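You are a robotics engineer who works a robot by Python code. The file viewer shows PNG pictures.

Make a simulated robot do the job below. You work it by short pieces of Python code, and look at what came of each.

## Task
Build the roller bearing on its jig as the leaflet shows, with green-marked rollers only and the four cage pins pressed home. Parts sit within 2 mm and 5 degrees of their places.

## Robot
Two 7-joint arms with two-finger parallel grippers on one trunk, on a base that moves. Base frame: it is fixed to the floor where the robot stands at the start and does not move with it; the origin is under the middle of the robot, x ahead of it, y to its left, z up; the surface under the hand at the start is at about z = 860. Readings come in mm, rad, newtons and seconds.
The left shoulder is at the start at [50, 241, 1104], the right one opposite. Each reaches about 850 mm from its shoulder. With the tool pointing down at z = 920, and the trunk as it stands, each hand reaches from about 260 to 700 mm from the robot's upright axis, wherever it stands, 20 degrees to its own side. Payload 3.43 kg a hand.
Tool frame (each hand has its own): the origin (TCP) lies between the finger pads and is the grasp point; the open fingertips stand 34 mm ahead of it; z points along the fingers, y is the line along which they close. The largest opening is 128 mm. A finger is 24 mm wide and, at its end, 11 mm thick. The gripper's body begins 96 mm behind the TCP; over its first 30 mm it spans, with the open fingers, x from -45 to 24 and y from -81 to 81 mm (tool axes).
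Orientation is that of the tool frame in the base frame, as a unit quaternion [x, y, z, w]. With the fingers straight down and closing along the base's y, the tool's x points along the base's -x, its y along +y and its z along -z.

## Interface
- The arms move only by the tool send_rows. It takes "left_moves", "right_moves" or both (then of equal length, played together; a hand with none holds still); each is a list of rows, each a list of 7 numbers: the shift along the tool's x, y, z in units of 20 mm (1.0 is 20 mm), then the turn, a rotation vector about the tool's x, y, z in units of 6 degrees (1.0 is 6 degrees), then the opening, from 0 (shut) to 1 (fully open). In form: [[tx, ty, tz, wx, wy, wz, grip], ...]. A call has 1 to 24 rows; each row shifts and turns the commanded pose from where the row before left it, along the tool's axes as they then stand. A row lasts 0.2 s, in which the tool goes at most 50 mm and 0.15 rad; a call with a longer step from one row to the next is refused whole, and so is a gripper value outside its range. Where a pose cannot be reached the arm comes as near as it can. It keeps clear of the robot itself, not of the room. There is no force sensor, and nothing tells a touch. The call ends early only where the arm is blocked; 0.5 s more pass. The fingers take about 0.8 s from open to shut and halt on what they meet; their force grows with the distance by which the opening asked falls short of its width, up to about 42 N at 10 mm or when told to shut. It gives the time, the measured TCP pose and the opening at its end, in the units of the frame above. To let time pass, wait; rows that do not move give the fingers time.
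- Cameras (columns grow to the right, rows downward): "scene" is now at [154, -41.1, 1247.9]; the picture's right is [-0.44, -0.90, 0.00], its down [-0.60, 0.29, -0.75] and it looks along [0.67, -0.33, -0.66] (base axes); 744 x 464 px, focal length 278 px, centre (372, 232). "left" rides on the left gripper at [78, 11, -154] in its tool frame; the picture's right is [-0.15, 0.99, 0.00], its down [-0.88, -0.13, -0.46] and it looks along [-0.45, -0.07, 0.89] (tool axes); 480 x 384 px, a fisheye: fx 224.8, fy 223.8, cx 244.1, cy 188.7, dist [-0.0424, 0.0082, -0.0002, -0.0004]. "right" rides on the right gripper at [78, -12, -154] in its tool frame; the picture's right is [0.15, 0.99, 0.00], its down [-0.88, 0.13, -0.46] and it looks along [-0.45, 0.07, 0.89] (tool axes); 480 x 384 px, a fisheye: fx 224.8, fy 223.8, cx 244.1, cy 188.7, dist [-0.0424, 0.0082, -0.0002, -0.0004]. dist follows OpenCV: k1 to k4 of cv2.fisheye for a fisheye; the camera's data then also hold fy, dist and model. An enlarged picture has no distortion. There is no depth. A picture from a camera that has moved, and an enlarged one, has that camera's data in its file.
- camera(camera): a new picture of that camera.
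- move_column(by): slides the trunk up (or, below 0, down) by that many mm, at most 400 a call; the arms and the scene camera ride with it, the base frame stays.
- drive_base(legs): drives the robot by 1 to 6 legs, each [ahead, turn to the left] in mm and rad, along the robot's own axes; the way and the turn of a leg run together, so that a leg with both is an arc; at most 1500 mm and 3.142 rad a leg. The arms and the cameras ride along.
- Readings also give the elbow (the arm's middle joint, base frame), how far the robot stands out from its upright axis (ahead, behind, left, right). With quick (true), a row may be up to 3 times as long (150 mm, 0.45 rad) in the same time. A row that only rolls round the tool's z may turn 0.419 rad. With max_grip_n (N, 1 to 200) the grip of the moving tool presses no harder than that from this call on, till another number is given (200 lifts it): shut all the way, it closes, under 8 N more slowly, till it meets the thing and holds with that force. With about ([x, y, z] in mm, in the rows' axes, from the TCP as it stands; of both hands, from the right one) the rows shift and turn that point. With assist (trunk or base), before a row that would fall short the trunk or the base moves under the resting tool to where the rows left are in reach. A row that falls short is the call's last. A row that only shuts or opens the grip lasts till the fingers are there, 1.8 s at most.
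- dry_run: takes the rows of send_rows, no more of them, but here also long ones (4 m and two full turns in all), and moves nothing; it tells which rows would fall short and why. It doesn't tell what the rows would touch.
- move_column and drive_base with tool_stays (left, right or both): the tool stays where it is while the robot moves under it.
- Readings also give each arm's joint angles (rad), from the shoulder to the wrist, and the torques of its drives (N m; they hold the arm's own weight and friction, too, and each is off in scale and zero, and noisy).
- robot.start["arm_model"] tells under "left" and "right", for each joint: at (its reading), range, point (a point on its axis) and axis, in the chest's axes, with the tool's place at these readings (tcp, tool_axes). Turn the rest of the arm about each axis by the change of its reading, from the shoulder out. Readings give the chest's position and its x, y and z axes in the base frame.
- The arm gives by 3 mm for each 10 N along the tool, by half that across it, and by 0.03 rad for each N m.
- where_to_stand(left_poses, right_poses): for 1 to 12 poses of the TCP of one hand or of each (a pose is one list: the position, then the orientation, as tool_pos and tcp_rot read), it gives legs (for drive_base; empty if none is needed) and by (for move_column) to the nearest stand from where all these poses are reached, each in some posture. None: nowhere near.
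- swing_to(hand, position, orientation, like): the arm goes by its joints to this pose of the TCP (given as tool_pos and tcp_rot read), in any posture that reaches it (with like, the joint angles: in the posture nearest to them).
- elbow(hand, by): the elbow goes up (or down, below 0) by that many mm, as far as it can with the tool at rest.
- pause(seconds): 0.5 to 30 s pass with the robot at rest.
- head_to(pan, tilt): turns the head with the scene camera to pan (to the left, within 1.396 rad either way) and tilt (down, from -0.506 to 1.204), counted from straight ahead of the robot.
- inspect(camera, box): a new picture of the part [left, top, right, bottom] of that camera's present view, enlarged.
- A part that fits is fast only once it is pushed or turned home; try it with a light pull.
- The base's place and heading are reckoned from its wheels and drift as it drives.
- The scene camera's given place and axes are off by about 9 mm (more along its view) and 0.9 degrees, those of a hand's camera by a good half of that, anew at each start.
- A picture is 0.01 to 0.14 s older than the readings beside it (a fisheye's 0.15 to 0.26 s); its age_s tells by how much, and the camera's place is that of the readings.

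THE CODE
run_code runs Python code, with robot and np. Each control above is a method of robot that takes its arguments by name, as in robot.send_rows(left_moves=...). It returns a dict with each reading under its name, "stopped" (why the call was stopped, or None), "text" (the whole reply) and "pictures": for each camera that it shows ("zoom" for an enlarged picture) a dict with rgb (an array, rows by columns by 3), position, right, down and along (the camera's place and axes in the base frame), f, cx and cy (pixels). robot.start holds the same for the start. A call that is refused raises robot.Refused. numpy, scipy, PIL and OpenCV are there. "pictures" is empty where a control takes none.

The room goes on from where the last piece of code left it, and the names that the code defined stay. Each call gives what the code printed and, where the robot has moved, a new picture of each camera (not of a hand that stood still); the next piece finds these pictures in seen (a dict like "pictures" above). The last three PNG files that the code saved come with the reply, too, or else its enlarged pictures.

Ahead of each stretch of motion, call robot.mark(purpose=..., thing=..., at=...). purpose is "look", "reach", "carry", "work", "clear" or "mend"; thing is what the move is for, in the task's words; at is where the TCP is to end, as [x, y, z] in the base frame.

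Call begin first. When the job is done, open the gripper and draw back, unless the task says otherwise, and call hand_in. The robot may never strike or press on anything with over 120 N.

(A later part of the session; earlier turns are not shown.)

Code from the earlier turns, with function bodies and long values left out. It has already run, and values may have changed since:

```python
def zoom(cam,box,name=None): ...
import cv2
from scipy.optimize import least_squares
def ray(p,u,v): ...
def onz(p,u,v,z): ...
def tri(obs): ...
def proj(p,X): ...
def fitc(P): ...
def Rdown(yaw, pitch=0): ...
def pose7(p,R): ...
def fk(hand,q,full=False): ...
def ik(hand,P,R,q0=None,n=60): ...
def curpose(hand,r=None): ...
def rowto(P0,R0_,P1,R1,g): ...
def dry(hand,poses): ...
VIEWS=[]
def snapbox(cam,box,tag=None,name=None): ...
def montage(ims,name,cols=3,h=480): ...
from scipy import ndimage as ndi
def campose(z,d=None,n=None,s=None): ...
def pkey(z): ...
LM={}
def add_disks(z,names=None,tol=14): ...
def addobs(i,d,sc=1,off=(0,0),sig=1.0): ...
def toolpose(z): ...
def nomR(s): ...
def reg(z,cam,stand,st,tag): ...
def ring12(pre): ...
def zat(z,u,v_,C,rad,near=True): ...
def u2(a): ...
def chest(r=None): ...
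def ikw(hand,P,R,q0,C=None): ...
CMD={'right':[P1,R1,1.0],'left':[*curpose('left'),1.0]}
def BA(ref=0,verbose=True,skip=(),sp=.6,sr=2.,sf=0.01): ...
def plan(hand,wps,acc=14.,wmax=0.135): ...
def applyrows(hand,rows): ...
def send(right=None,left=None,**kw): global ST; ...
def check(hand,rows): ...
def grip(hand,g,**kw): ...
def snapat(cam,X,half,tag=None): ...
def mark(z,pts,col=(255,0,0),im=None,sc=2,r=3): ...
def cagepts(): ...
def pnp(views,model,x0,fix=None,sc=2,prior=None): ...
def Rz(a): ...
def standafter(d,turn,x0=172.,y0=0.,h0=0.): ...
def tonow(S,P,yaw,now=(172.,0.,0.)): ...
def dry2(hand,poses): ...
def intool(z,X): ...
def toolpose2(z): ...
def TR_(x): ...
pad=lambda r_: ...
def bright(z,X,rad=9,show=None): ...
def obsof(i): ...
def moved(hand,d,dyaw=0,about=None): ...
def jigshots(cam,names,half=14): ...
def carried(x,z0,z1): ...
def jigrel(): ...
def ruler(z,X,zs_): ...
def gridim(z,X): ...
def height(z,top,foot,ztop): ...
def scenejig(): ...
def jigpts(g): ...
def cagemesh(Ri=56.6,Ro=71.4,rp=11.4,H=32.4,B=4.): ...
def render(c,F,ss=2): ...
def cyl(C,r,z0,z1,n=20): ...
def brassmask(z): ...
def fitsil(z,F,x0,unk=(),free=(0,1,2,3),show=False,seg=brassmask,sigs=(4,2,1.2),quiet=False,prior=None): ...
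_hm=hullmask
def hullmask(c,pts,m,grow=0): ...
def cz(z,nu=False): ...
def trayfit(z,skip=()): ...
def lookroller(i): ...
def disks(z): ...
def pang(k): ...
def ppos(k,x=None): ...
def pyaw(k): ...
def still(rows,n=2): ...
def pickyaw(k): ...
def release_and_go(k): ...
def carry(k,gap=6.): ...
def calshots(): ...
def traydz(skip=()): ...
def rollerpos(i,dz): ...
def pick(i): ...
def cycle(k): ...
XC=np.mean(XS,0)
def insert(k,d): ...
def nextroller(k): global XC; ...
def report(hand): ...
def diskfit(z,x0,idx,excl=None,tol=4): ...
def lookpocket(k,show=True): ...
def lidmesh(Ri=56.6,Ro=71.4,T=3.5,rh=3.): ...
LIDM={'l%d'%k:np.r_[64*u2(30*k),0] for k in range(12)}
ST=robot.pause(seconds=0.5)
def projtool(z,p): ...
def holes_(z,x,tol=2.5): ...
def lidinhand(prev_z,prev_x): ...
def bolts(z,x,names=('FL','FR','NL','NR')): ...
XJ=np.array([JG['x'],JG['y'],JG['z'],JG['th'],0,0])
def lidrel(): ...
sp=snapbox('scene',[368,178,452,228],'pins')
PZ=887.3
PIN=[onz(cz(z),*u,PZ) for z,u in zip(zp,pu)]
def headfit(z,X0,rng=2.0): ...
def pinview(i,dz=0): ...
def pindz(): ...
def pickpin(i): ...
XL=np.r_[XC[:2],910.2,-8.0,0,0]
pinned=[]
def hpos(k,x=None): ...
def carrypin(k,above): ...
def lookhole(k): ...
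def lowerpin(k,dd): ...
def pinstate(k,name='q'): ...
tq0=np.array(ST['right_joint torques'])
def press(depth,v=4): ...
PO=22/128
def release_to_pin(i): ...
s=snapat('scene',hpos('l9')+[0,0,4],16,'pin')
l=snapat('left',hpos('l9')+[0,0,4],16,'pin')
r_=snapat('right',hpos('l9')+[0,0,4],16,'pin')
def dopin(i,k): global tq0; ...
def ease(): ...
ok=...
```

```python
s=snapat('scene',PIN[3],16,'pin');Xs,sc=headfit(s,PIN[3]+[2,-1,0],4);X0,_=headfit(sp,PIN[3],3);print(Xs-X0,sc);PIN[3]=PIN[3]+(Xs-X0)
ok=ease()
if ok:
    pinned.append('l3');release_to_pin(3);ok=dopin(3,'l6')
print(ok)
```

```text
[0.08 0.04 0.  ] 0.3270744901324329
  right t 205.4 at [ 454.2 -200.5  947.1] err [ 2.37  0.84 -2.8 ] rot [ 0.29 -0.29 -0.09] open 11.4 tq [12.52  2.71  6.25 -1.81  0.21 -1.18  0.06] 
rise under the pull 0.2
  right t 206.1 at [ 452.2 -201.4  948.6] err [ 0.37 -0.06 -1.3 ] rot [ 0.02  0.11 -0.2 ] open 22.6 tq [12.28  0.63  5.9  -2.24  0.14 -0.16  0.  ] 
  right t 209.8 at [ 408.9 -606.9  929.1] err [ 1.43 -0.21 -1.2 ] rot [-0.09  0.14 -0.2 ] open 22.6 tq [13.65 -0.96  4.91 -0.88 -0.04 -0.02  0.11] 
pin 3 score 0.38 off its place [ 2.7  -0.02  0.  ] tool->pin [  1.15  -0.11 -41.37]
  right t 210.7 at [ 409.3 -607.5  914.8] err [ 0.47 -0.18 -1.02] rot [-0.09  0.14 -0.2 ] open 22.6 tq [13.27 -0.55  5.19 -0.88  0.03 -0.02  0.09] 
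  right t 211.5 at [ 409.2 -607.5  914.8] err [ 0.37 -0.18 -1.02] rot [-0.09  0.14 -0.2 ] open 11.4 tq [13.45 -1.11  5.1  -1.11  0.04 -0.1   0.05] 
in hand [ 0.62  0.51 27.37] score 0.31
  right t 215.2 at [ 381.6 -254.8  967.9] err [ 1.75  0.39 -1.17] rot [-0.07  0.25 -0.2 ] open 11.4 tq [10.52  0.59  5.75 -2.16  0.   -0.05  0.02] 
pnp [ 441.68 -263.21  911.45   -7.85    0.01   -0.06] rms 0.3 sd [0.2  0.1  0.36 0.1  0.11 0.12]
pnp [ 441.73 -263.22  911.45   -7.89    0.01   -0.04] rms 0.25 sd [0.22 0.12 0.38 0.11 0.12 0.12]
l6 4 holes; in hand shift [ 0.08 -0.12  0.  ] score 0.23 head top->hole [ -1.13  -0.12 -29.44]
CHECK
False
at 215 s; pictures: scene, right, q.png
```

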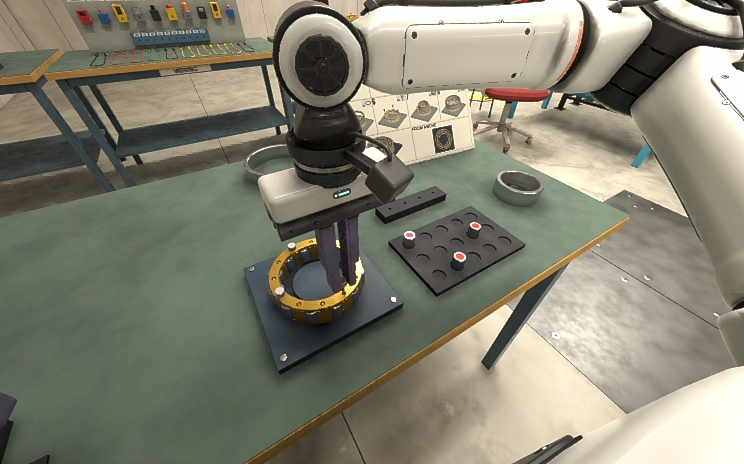

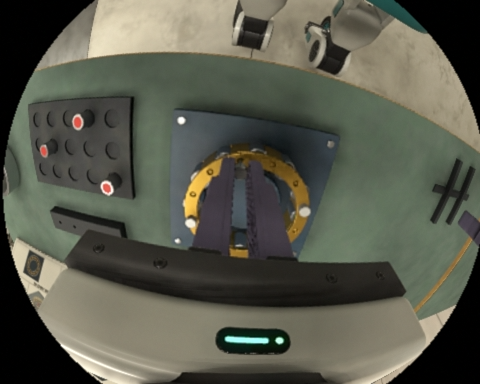

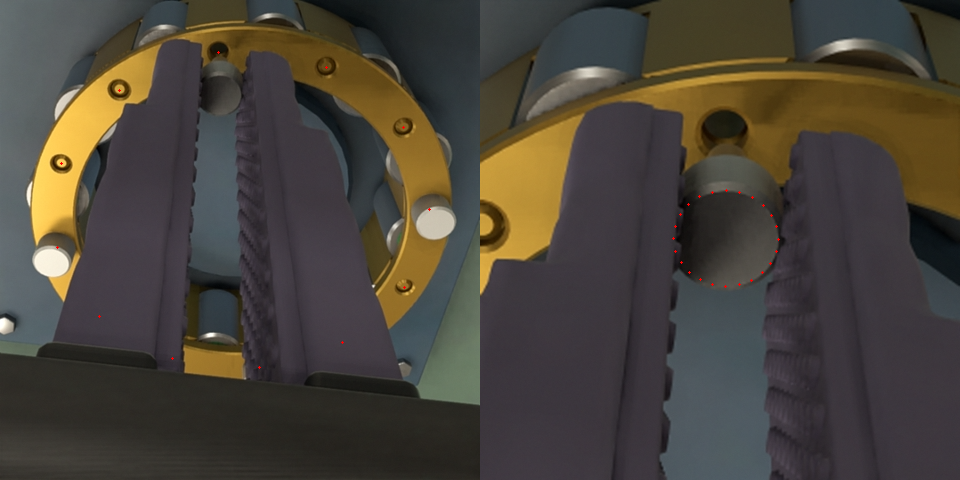

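```python
z,z1,dd,X,x,n=lookhole('l6');Xh_=onz(cz(z1),243.5,131,x[2]);print('direct',Xh_-X);dd=(dd+(Xh_-X))/2
Pc,Rc,_=CMD['right'];z0=curpose('right')[0][2];P1=Pc+[dd[0]+.15,dd[1],dd[2]+12];free=-dd[2]-23
robot.mark(purpose="carry",thing="cage pin",at=list(map(float,P1)))
send(right=plan('right',[(np.r_[P1[:2],Pc[2]-max(free-3,.5)],Rc,0,3),(P1,Rc,0,5)],acc=5))
left_=-dd[2]-(z0-curpose('right')[0][2]);print('head top over lid',round(left_,1))
if left_<15.5:
    press(19,v=5);d2=pinstate('l6')
```

```text
pnp [ 441.7  -263.21  911.5    -7.9     0.01   -0.03] rms 0.25 sd [0.22 0.12 0.38 0.11 0.12 0.12]
pnp [ 441.73 -263.22  911.46   -7.9     0.01   -0.04] rms 0.25 sd [0.22 0.12 0.38 0.11 0.12 0.12]
l6 4 holes; in hand shift [ 0.08 -0.12  0.  ] score 0.23 head top->hole [ -1.13  -0.11 -29.42]
direct [ -1.67   0.01 -29.39]
  right t 216.5 at [ 380.1 -254.3  954.2] err [1.5  0.94 2.53] rot [-0.11  0.02 -0.2 ] open 11.4 tq [ 8.39  0.03  4.2  -1.51 -0.04  0.18  0.07] 
head top over lid 15.7
at 216 s; pictures: scene, right, 717_zoom.png, 719_zoom.png
```

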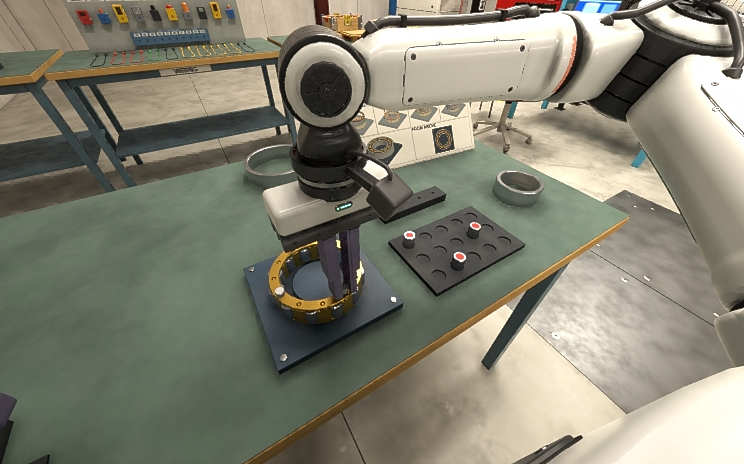

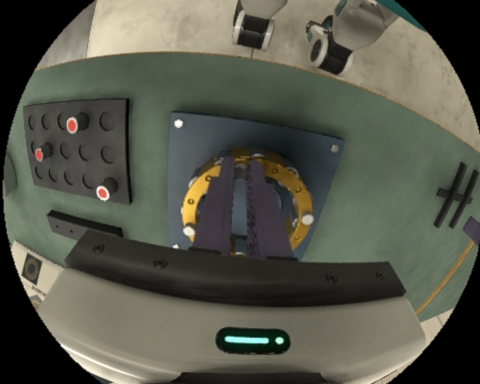

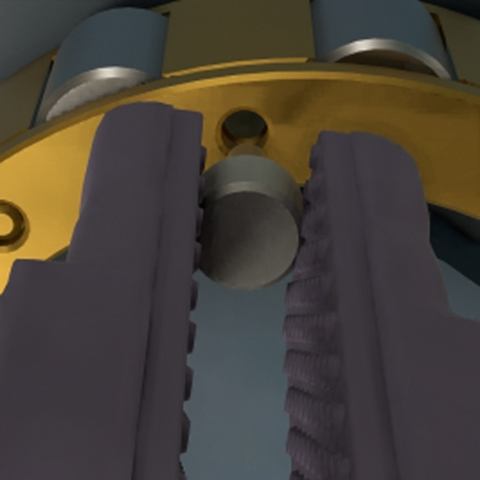

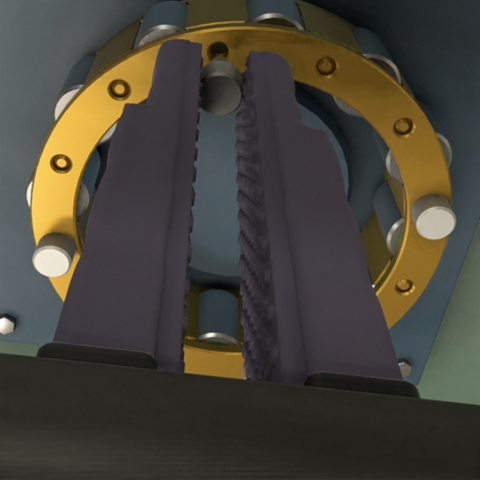

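```python
d2=pinstate('l6','q2')
if -d2[2]<16 and np.linalg.norm(d2[:2])<1.2:
    press(18,v=5);d2=pinstate('l6')
```

```text
pnp [ 441.99 -261.93  910.44   -7.95    0.01   -0.01] rms 0.11 sd [0.22 0.11 0.35 0.11 0.11 0.11]
pnp [ 441.99 -261.92  910.45   -7.96    0.01   -0.01] rms 0.11 sd [0.22 0.11 0.34 0.11 0.11 0.11]
l6 4 holes; in hand shift [ 0.03 -0.14  0.  ] score 0.22 head top->hole [ -0.09   0.01 -15.9 ]
  right t 217.9 at [ 379.6 -253.9  947.5] err [ 1.    1.34 13.83] rot [-0.2  -0.43 -0.2 ] open 11.4 tq [ 1.33 -2.04 -1.01 -0.18 -0.4   1.01  0.07] 
force est [-1.8  -5.47 27.92]
pnp [ 441.72 -262.39  911.64   -8.      0.02   -0.02] rms 0.22 sd [0.23 0.11 0.34 0.11 0.11 0.11]
pnp [ 441.73 -262.37  911.69   -8.      0.02   -0.02] rms 0.25 sd [0.28 0.12 0.38 0.13 0.12 0.11]
l6 3 holes; in hand shift [-0.52  0.1   0.  ] score 0.31 head top->hole [-0.67  0.01 -7.28]
at 218 s; pictures: scene, right, q2.png, q.png
```

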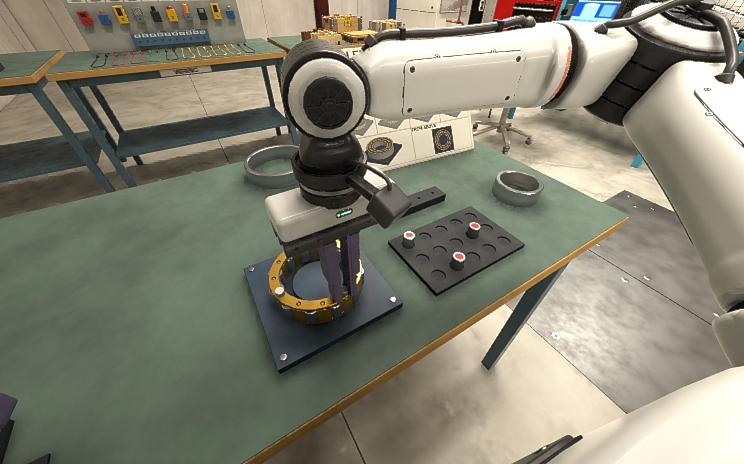

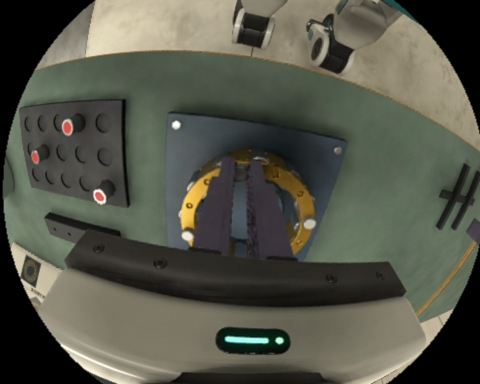

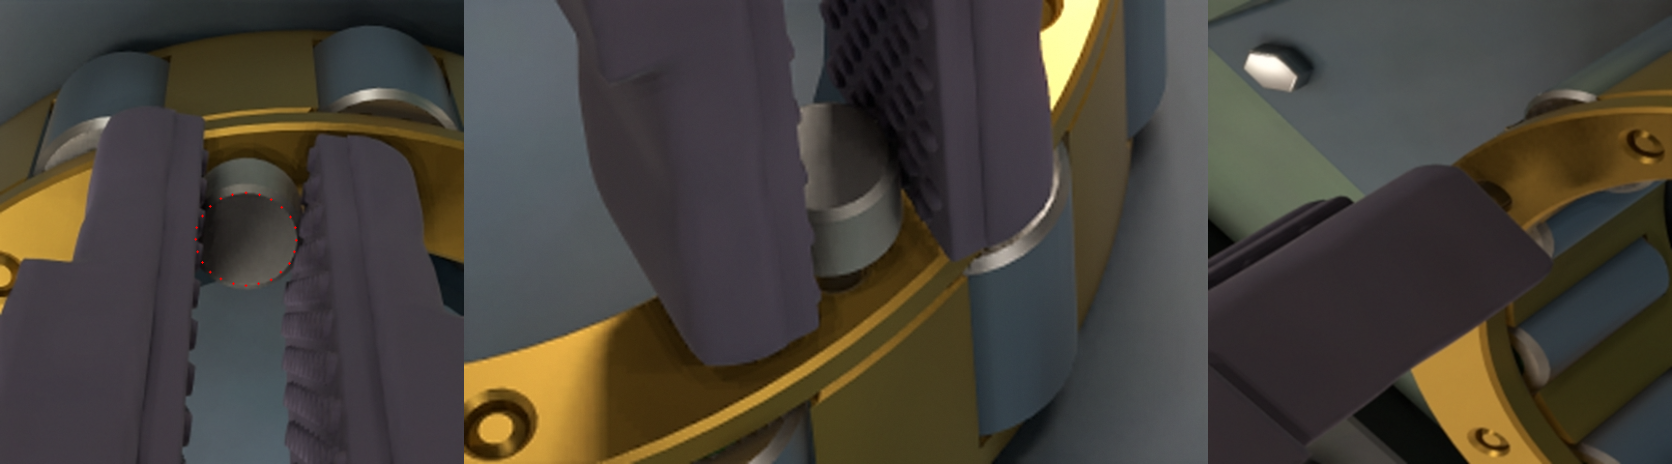

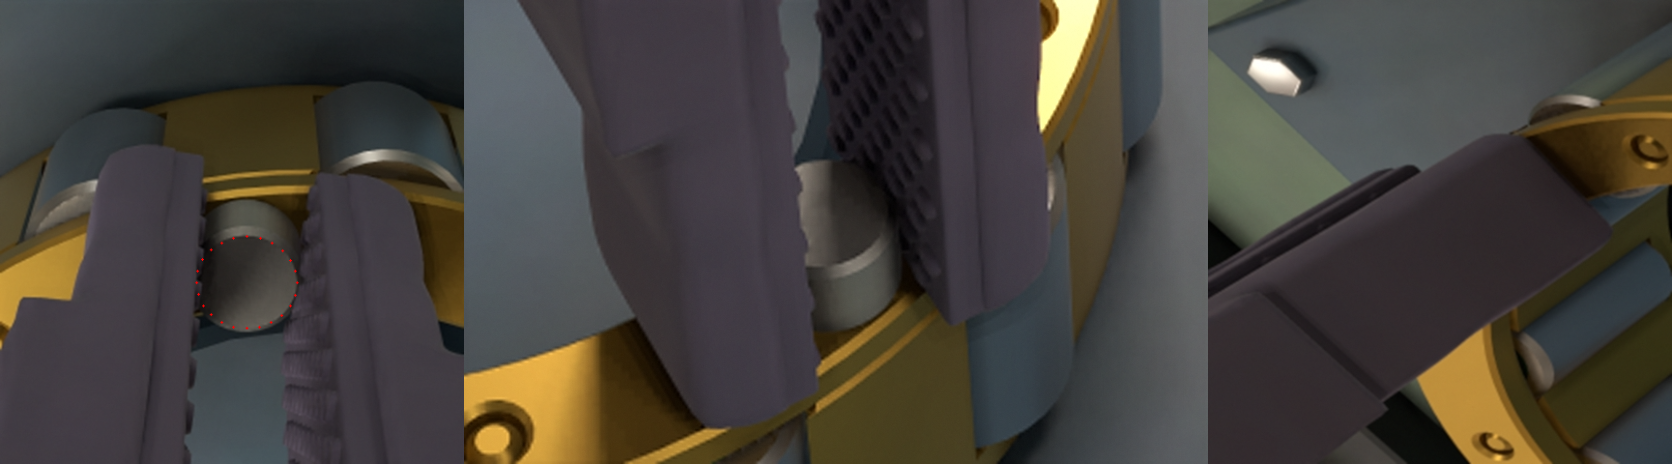

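```python
si=snapbox('scene',[482,162,556,212],'inner');print(si['id'])
so=VIEWS[23];montage([si],'q',1,928);montage([so],'q2',1,928)
```

```text
292
at 218 s; pictures: q.png, q2.png
```

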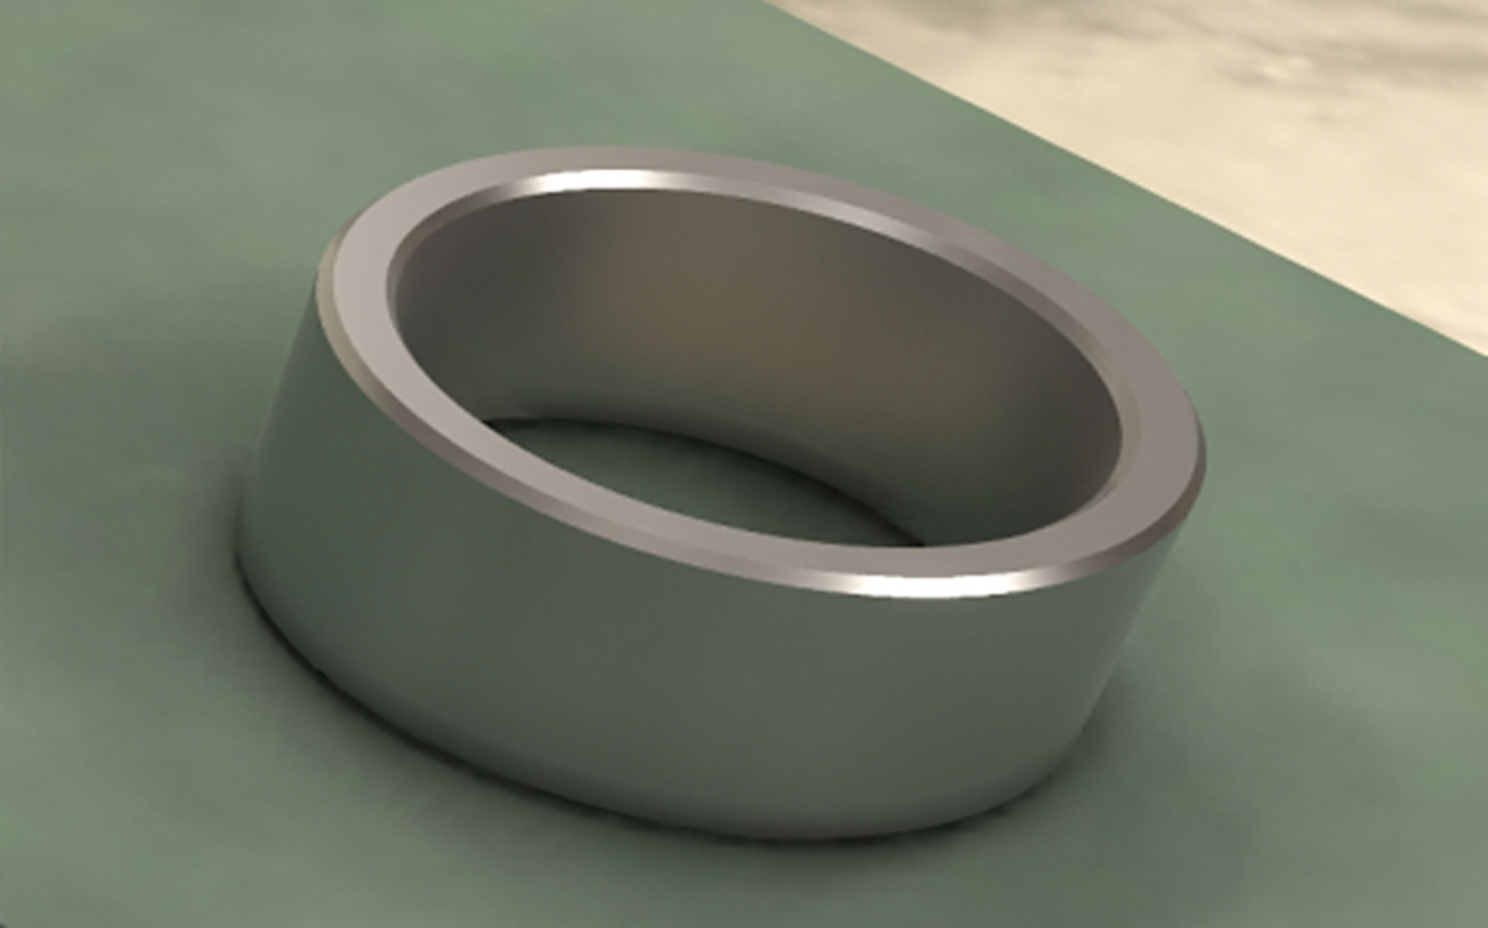

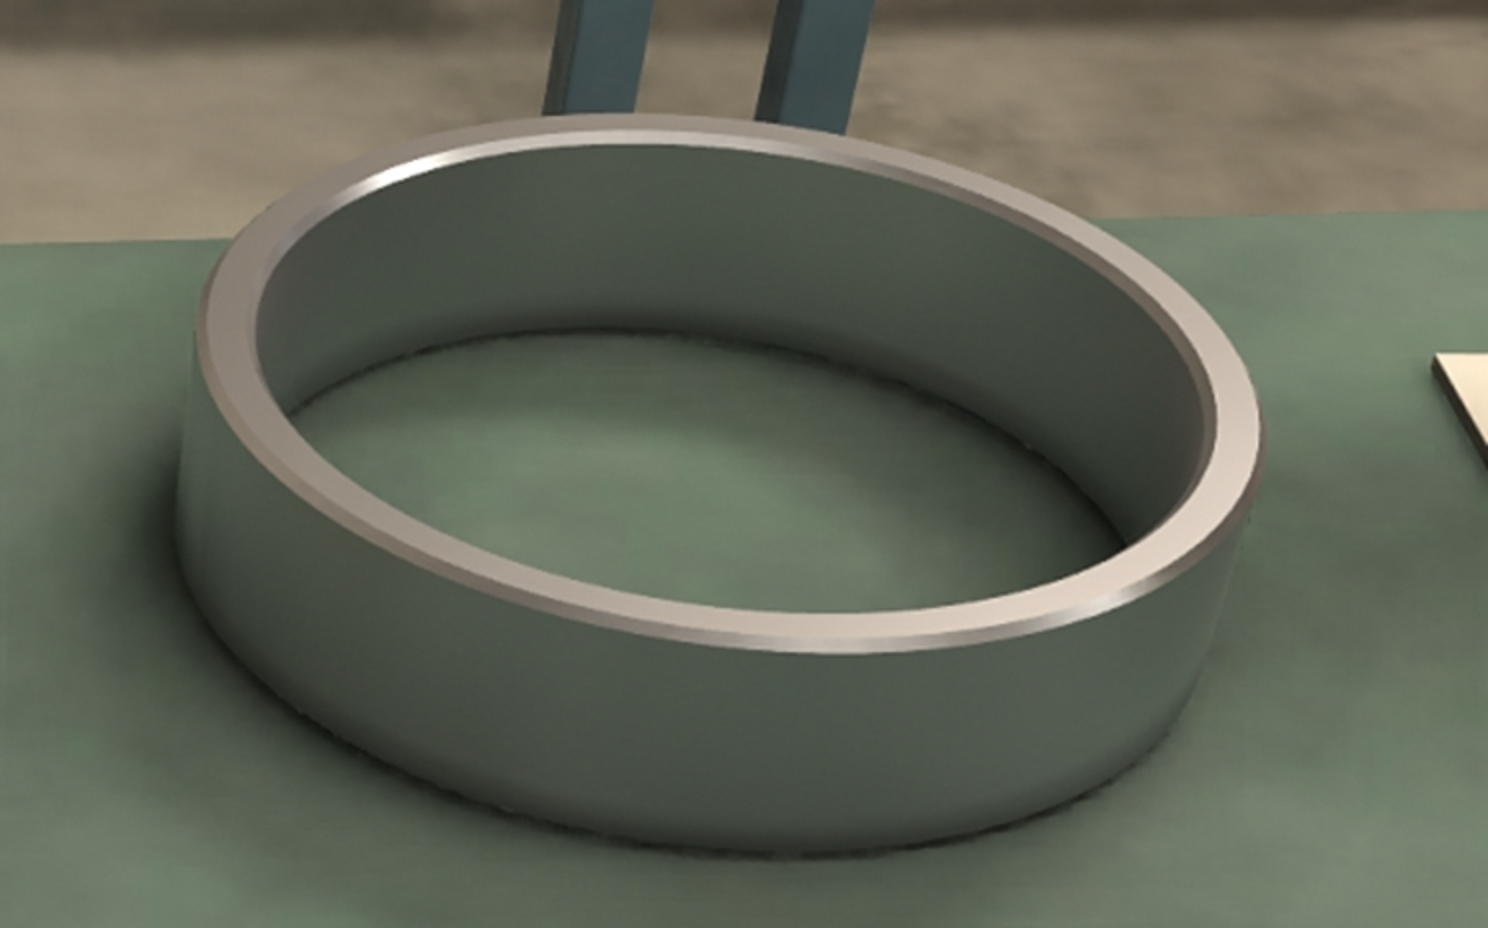

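```python
TZ=859.3
def ringfit(z,pts,x0):
    c=cz(z)
    def res(x):
        cx,cy,Ro,Ri,H,ch=x;r=[]
        for nm,(rad,zz) in dict(to=(Ro-ch,H),ti=(Ri+ch,H),co=(Ro,H-ch),ci=(Ri,H-ch),bo=(Ro,ch*.8),bi=(Ri,ch*.8)).items():
            for u,v_ in pts[nm]:r.append(np.linalg.norm(onz(c,u/2,v_/2,TZ+zz)[:2]-[cx,cy])-rad)
        return r
    s=least_squares(res,x0,loss='soft_l1',f_scale=.5);print(s.x,'rms',np.sqrt(np.mean(s.fun**2)).round(2),'kg',round(np.pi*(s.x[2]**2-s.x[3]**2)*s.x[4]*7.85e-6,2));return s.x
RI=ringfit(si,dict(to=[(333,280),(620,146),(1198,450),(900,577),(600,513)],ti=[(387,280),(620,169),(1140,430),(900,547)],co=[(317,290),(900,597),(1206,455),(600,533)],ci=[(620,189),(1122,435),(395,290)],bo=[(238,545),(400,728),(800,840),(1050,768)],bi=[(550,417),(750,456),(900,528)]),[262,-750,52.7,43,40,1.5])
RO=ringfit(so,dict(to=[(207,325),(630,113),(1258,425),(840,636),(500,583)],ti=[(250,320),(630,129),(1216,425),(840,613)],co=[(197,330),(840,654),(1266,430),(500,599)],ci=[(630,144),(1204,420),(257,330)],bo=[(177,520),(320,718),(790,853),(1120,776)],bi=[(600,328),(900,380),(1090,503),(330,385)]),[810,-490,86,75.4,40,1.5])
```

```text
[ 255.61 -744.9    52.37   42.79   39.03    1.66] rms 0.27 kg 0.88
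[ 796.17 -482.89   84.8    74.92   38.88    1.75] rms 0.41 kg 1.51
at 218 s; pictures: none, as the robot has not moved
```

```python
ok=ease()
if ok:
    pinned.append('l6');Pc,Rc,_=CMD['right'];robot.mark(purpose="clear",thing="cage pin",at=list(map(float,Pc+[0,0,20])));grip('right',PO)
    Ph=np.r_[RI[:2],899.5+34+11];Rt=Rdown(-53)
    rr=still(plan('right',[(Pc+[0,0,8],Rc,PO,14,.1),(np.r_[Pc[:2],972],Rc,PO,24,12),(np.r_[Ph[:2]*.8+Pc[:2]*.2,972],Rt,1.,40,50),(Ph+[0,0,14],Rt,1.,30,10),(Ph,Rt,1.,12)]))
    if check('right',rr):
        robot.mark(purpose="reach",thing="inner ring",at=list(map(float,Ph)));send(right=rr)
s=snapbox('scene',[250,222,385,330],'lid');print(s['id']);montage([s],'q',1,928)
a=snapat('right',np.r_[RI[:2],895],66,'inner');print(a['id']);montage([a],'q2',1,800)
```

```text
right t 218.9 at [ 379.9 -254.1  947.7] err [ 1.3   1.14 -2.8 ] rot [0.14 0.09 0.04] open 11.4 tq [12.92  1.6   7.82 -3.47 -0.19 -0.55 -0.01] 
rise under the pull 0.2
  right t 219.7 at [ 380.8 -254.4  950.3] err [ 2.2   0.84 -0.2 ] rot [-0.16 -0.2  -0.09] open 22.6 tq [10.58 -0.31  5.6  -1.93  0.04 -0.04  0.09] 
19 rows: every row is in reach
  right t 223.6 at [ 255.1 -743.8  944.4] err [-0.51  1.1  -0.1 ] rot [ 0.1  -0.31  0.13] open 127.3 tq [11.31 -2.31  4.17 -0.43 -0.03 -0.03  0.11] 
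293
294
at 224 s; pictures: scene, right, q.png, q2.png
```

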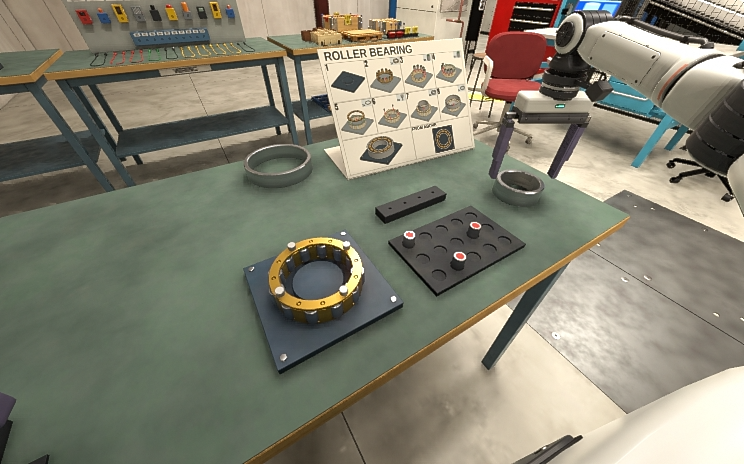

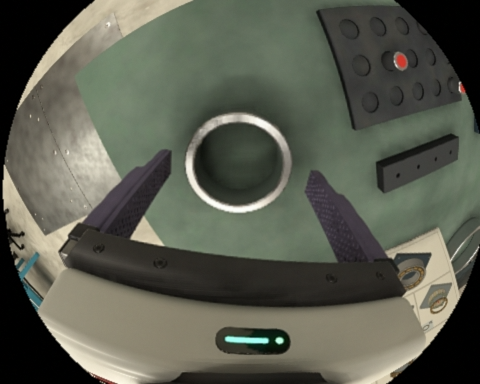

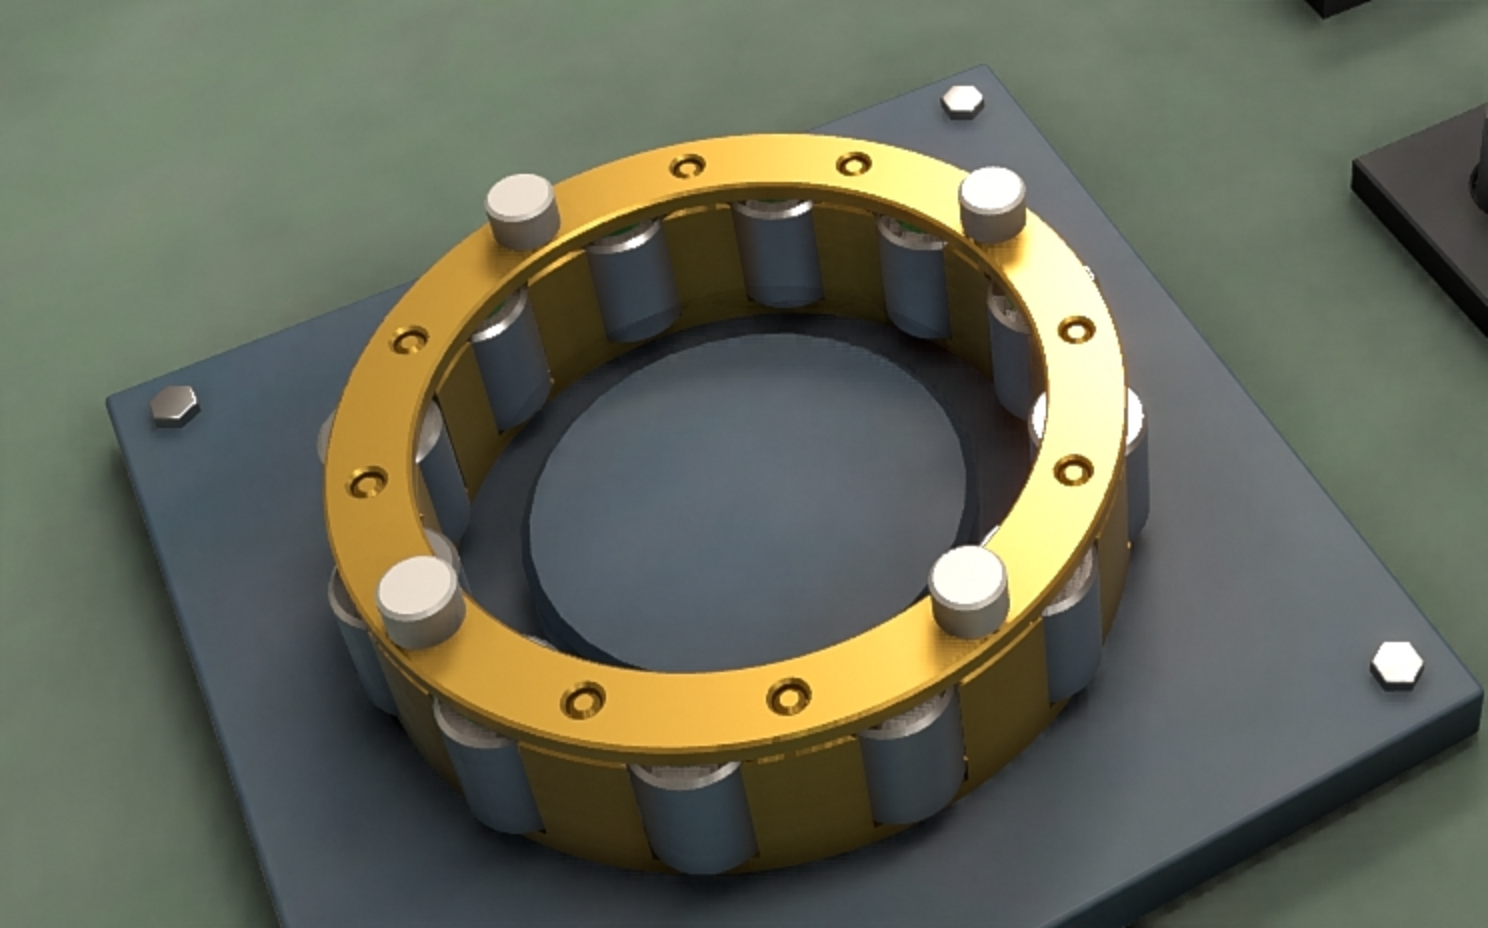

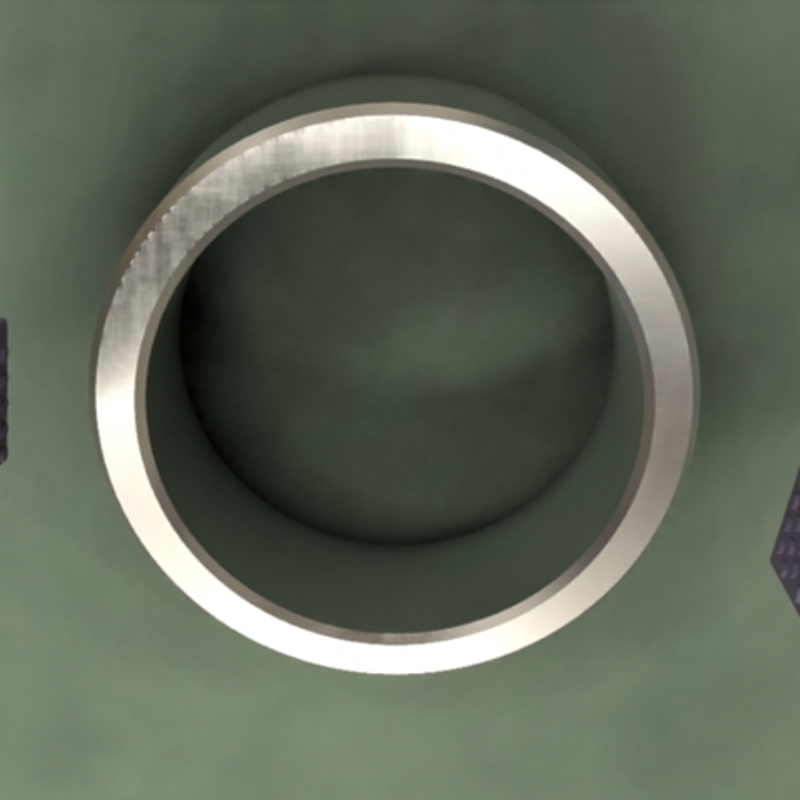

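```python
def pinheights(s,x0):
    d={n:u for n,u in holes_(s,x0,3.5).items() if n not in pinned};x=pnp([(s,d)],LIDM,x0,prior=[9,9,3,.6,.3,.3]);out={}
    for k in pinned:
        z=snapat(s['cam'],hpos(k,x)+[0,0,6],12,'pin');X,sc=headfit(z,hpos(k,x)+[0,0,9],2.5);c=cz(z);o=c['position'];dv=X-o;H_=hpos(k,x);t=(H_[:2]-o[:2])@dv[:2]/(dv[:2]@dv[:2]);Y=o+t*dv
        out[k]=(round(Y[2]-H_[2],2),round(float(np.linalg.norm((Y-H_)[:2])),2))
    print(len(d),'holes; head top over lid, side error:',out);return x
xl_s=pinheights(s,np.r_[444.3,-263.1,910.3,-8,0,0])
def toolmask(z,c):
    U_=np.zeros(z['rgb'].shape[:2],np.uint8)
    if z['cam']!='scene':
        P,R=toolpose2(z);o=z['st'][z['cam']+'_opening']/2
        for s_ in(-1,1):
            _hm(c,[P+R@[x_,s_*y_,z_] for x_ in(-13.5,13.5) for y_,z_ in((o-1.5,35.5),(o+12,35.5),(o-1.5,-5),(o+15,-5))],U_)
            _hm(c,[P+R@[x_,s_*y_,z_] for x_ in(-15,15) for y_,z_ in((o-1.5,4),(o+20,4),(o-1.5,-85),(o+25,-85))],U_)
        _hm(c,[P+R@[x_,y_,z_] for x_ in(-30,24) for y_ in(-85,85) for z_ in(-91,-110)],U_)
    return U_
def topface(zs,x0,r_out,r_in,free=(0,1,2),rngs=(3.,1.,.6),fitr=False,prior=None,quiet=False):
    """fit the two edges of a ring's flat top; x=[x,y,z,-,tiltx,tilty]"""
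    zs=zs if isinstance(zs,list) else [zs];x=np.array(x0,float);rad=np.array([r_out,r_in],float);an=np.linspace(0,2*np.pi,180,endpoint=False);E=np.c_[np.cos(an),np.sin(an),0*an];free=list(free)
    pre=[(z,cz(z),np.log(ndi.gaussian_filter(z['rgb'].astype(float).mean(2),.7)+20)) for z in zs];pre=[(z,c,g,toolmask(z,c)) for z,c,g in pre]
    for rg in rngs:
        pts=[]
        for n,(z,c,g,U_) in enumerate(pre):
            for j,sg in((0,-1),(1,1)):
                rs=rad[j]+np.arange(-rg-.3,rg+.31,.05);Q=x[:3]+((rs[None,:,None]*E[:,None,:])@TR_(x).T);q=proj(c,Q.reshape(-1,3))-.5
                val=ndi.map_coordinates(g,[q[:,1],q[:,0]],order=1,cval=np.nan).reshape(180,-1);bad=ndi.map_coordinates(U_,[q[:,1],q[:,0]],order=0,cval=1).reshape(180,-1).max(1)>0
                gr=np.nan_to_num(sg*(val[:,10:]-val[:,:-10]));i=gr.argmax(1)
                for a_ in range(180):
                    if not bad[a_] and gr[a_,i[a_]]>.06 and 0<i[a_]<gr.shape[1]-1:pts.append((n,j,*(q.reshape(180,-1,2)[a_,i[a_]+5]+.5)))
        rays=[ray(pre[n][1],u,v_) for n,j,u,v_ in pts];O=np.array([r_[0] for r_ in rays]);D=np.array([r_[1] for r_ in rays]);Jx=np.array([p[1] for p in pts])
        def res(p):
            y=x.copy();y[free]=p[:len(free)];rr_=p[len(free):] if fitr else rad;N=TR_(y)[:,2];t=((y[:3]-O)@N)/(D@N);e=np.linalg.norm(O+t[:,None]*D-y[:3],axis=1)-rr_[Jx]
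            return np.r_[e,.15*((y-np.array(x0))/np.array(prior,float))[free]*3] if prior is not None else e
        s=least_squares(res,np.r_[x[free],rad] if fitr else x[free],loss='cauchy',f_scale=.2);x[free]=s.x[:len(free)]
        if fitr:rad=s.x[len(free):]
    e=s.fun[:len(pts)]
    if not quiet:print('ring',x,rad,'n',len(pts),'inliers %.2f'%(abs(e)<.3).mean())
    for n,z in enumerate(zs):
        im=z['rgb'].copy()
        for (m,j,u,v_),ee in zip(pts,e):
            if m==n:im[int(v_),int(u)]=(255,0,0) if abs(ee)<.3 else (0,0,255)
        z['ov']=im
    return x,rad
si2=snapbox('scene',[482,162,556,212],'inner')
xi,ri=topface([a],np.r_[RI[:2],899,0,0,0],50.9,44.6,free=(0,1),fitr=True)
xi2,ri2=topface([a,si2],xi,*ri,free=(0,1,2),fitr=True);P,R=toolpose2(a);print(P);montage([a['ov'],si2['ov']],'q',2,600)
```

```text
pnp [ 443.95 -263.34  910.32   -7.85   -0.05    0.02] rms 0.08 sd [0.34 0.26 0.48 0.08 0.13 0.13]
8 holes; head top over lid, side error: {'l9': (np.float64(9.14), 0.03), 'l0': (np.float64(9.05), 0.13), 'l3': (np.float64(8.94), 0.02), 'l6': (np.float64(9.11), 0.14)}
ring [ 254.13 -746.05  899.      0.      0.      0.  ] [50.66 44.12] n 360 inliers 0.99
ring [ 254.67 -746.6   897.11    0.      0.      0.  ] [51.14 44.54] n 451 inliers 0.90
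[ 254.79 -744.39  943.47]
at 224 s; pictures: q.png
```

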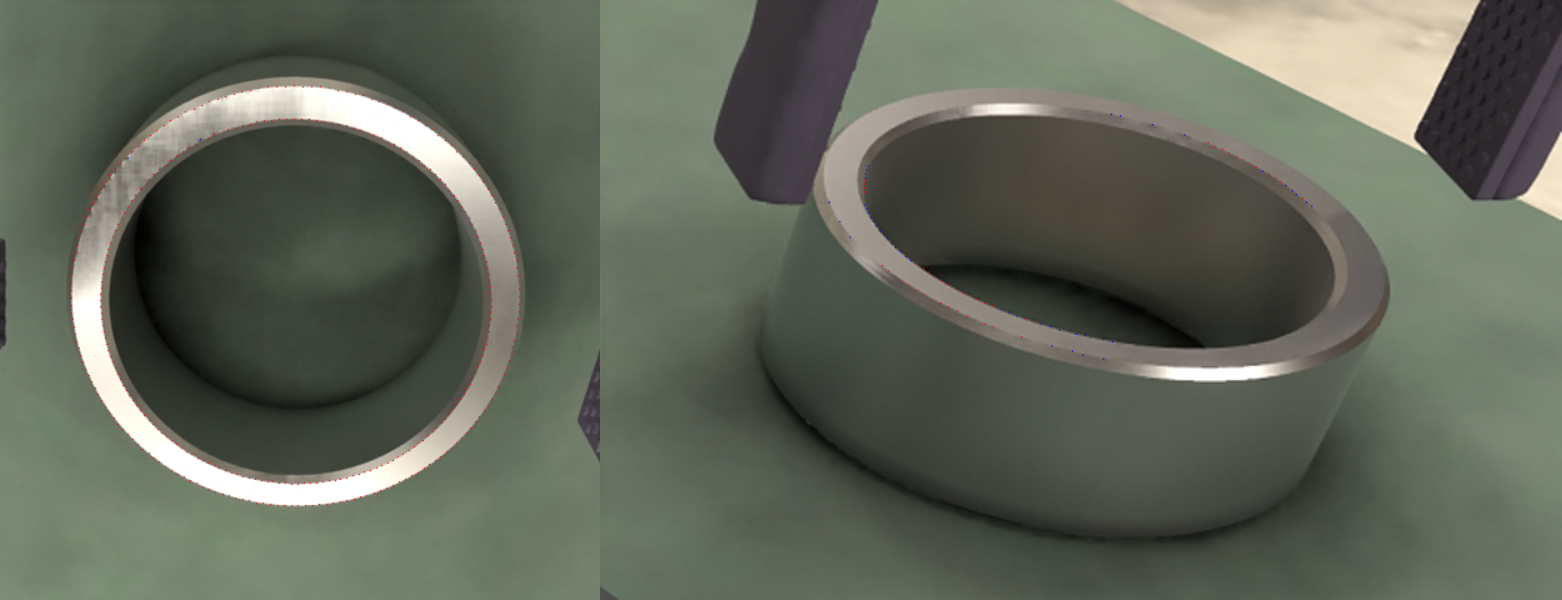

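```python
xi,ri=topface([a],np.r_[RI[:2],897.7,0,0,0],50.9,44.4,free=(0,1),fitr=True)
Pc,Rc,g_=CMD['right'];d=xi[:3]-P-R@[.4,.4,0];Pg=Pc+[d[0],d[1],d[2]+34-7.5-.3]
robot.mark(purpose="reach",thing="inner ring",at=list(map(float,Pg)))
send(right=plan('right',[(np.r_[Pg[:2],Pc[2]-7],Rc,118/128,8),(Pg,Rc,116/128,8)],acc=8));grip('right',0)
a=snapat('right',xi[:3],62,'inner');xg,_=topface([a],xi,*ri);P,R=toolpose2(a);hI=R.T@(xg[:3]-P);print('in hand',hI,'depth',33.8-hI[2]);montage([a['ov']],'q',1,600)
```

```text
ring [ 254.5  -746.43  897.7     0.      0.      0.  ] [50.99 44.42] n 360 inliers 0.99
  right t 225.2 at [ 255.  -746.7  924.8] err [-0.25  0.8  -0.13] rot [-0.05 -0.36  0.13] open 120.0 tq [10.83 -2.08  4.25 -0.66  0.06 -0.05  0.06] 
  right t 226.1 at [ 254.8 -746.8  924.9] err [-0.45  0.7  -0.03] rot [-0.1  -0.21 -0.08] open 104.6 tq [10.97 -3.4   4.31 -0.11  0.6  -0.09 -0.06] 
ring [ 254.63 -746.66  898.66    0.      0.      0.  ] [50.99 44.42] n 322 inliers 0.99
in hand [ 0.33  0.5  25.76] depth 8.042240369845441
at 226 s; pictures: scene, right, q.png
```

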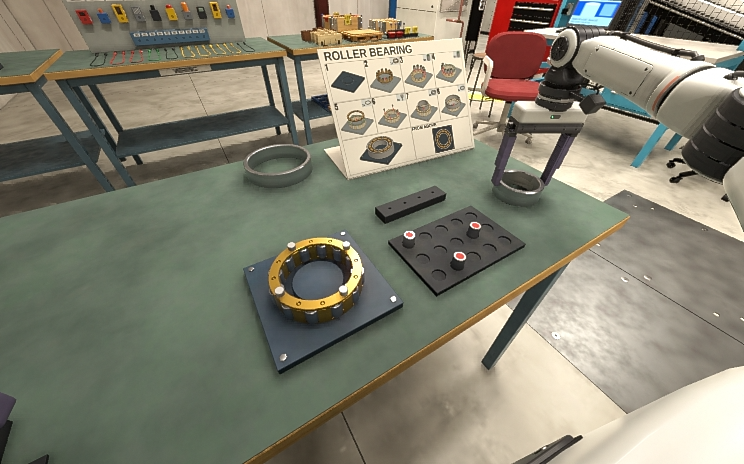

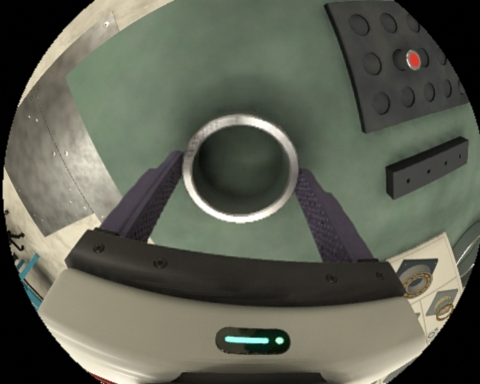

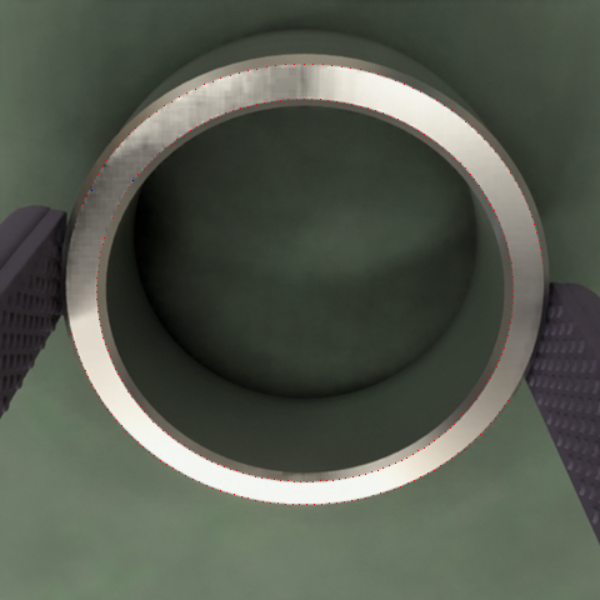

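```python
Pc,Rc,_=CMD['right'];HR=38.;Pt=np.r_[XC[:2],910.7+3.5+HR]-Rc@hI
robot.mark(purpose="carry",thing="inner ring",at=list(map(float,Pt-[0,0,33])))
send(right=still(plan('right',[(Pc+[0,0,20],Rc,0,8)],acc=6),1))
def ringinhand(h,rad,half,free=(0,1,2,4,5)):
    Pc,Rc,_=CMD['right'];z=snapat('right',Pc+Rc@h,half,'ring');P,R=toolpose2(z);x,_=topface([z],np.r_[P+R@h,0,0,0],*rad,free=free);h2=R.T@(x[:3]-P);print('in hand',h2,'shift',h2-h);return z,x,h2
z,x,h2=ringinhand(hI,ri,62)
if np.linalg.norm(h2-hI)<1:
    Pc=CMD['right'][0];rr=still(plan('right',[(np.r_[Pc[:2],998],Rc,0,20,30),(np.r_[Pt[:2],998],Rc,0,34,14),(Pt,Rc,0,10)],acc=8))
    if check('right',rr):
        send(right=rr);z,x,h2=ringinhand(hI,ri,62)
        zl=snapat('right',XL[:3],80,'lid');d={n:u for n,u in holes_(zl,XL+[0,0,.8,0,0,0],3.5).items() if n not in pinned};print(list(d))
        zs=[snapat('right',LM[k],16,'jig') for k in('FL','FR','NL','NR')];bv=[(q,bolts(q,XJ,(k,))) for q,k in zip(zs,('FL','FR','NL','NR'))]
        ims=[]
        for q,dd in bv:
            im=q['rgb'].copy()
            for u,v_ in dd.values():cv2.circle(im,(int(u/2),int(v_/2)),2,(255,0,0),-1)
            ims.append(im)
        montage(ims,'q2',4,300);montage([z['ov'],mark(zl,[hpos(n) for n in LIDM],sc=1,r=1)],'q',2,700)
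```

```text
right t 228.0 at [ 255.7 -746.1  944.8] err [ 0.45  1.4  -0.13] rot [ 0.   -0.26 -0.08] open 104.6 tq [14.42 -5.09  5.96 -1.4   0.07 -0.12  0.01] 
ring [ 255.37 -747.12  918.81    0.     -0.12   -0.05] [50.99 44.42] n 323 inliers 0.99
in hand [ 0.32  0.43 25.99] shift [-0.01 -0.07  0.24]
24 rows: every row is in reach
  right t 233.2 at [ 443.4 -261.7  975.7] err [ 0.74  2.25 -2.26] rot [-0.31 -0.1  -0.13] open 104.6 tq [14.62  0.76  8.24 -3.34  0.07 -0.11  0.01] 
ring [ 443.6  -263.08  952.23    0.     -0.25   -0.  ] [50.99 44.42] n 260 inliers 0.98
in hand [ 0.26  0.41 25.94] shift [-0.07 -0.09  0.18]
['l2', 'l4', 'l5', 'l7']
at 233 s; pictures: scene, right, q2.png, q.png
```

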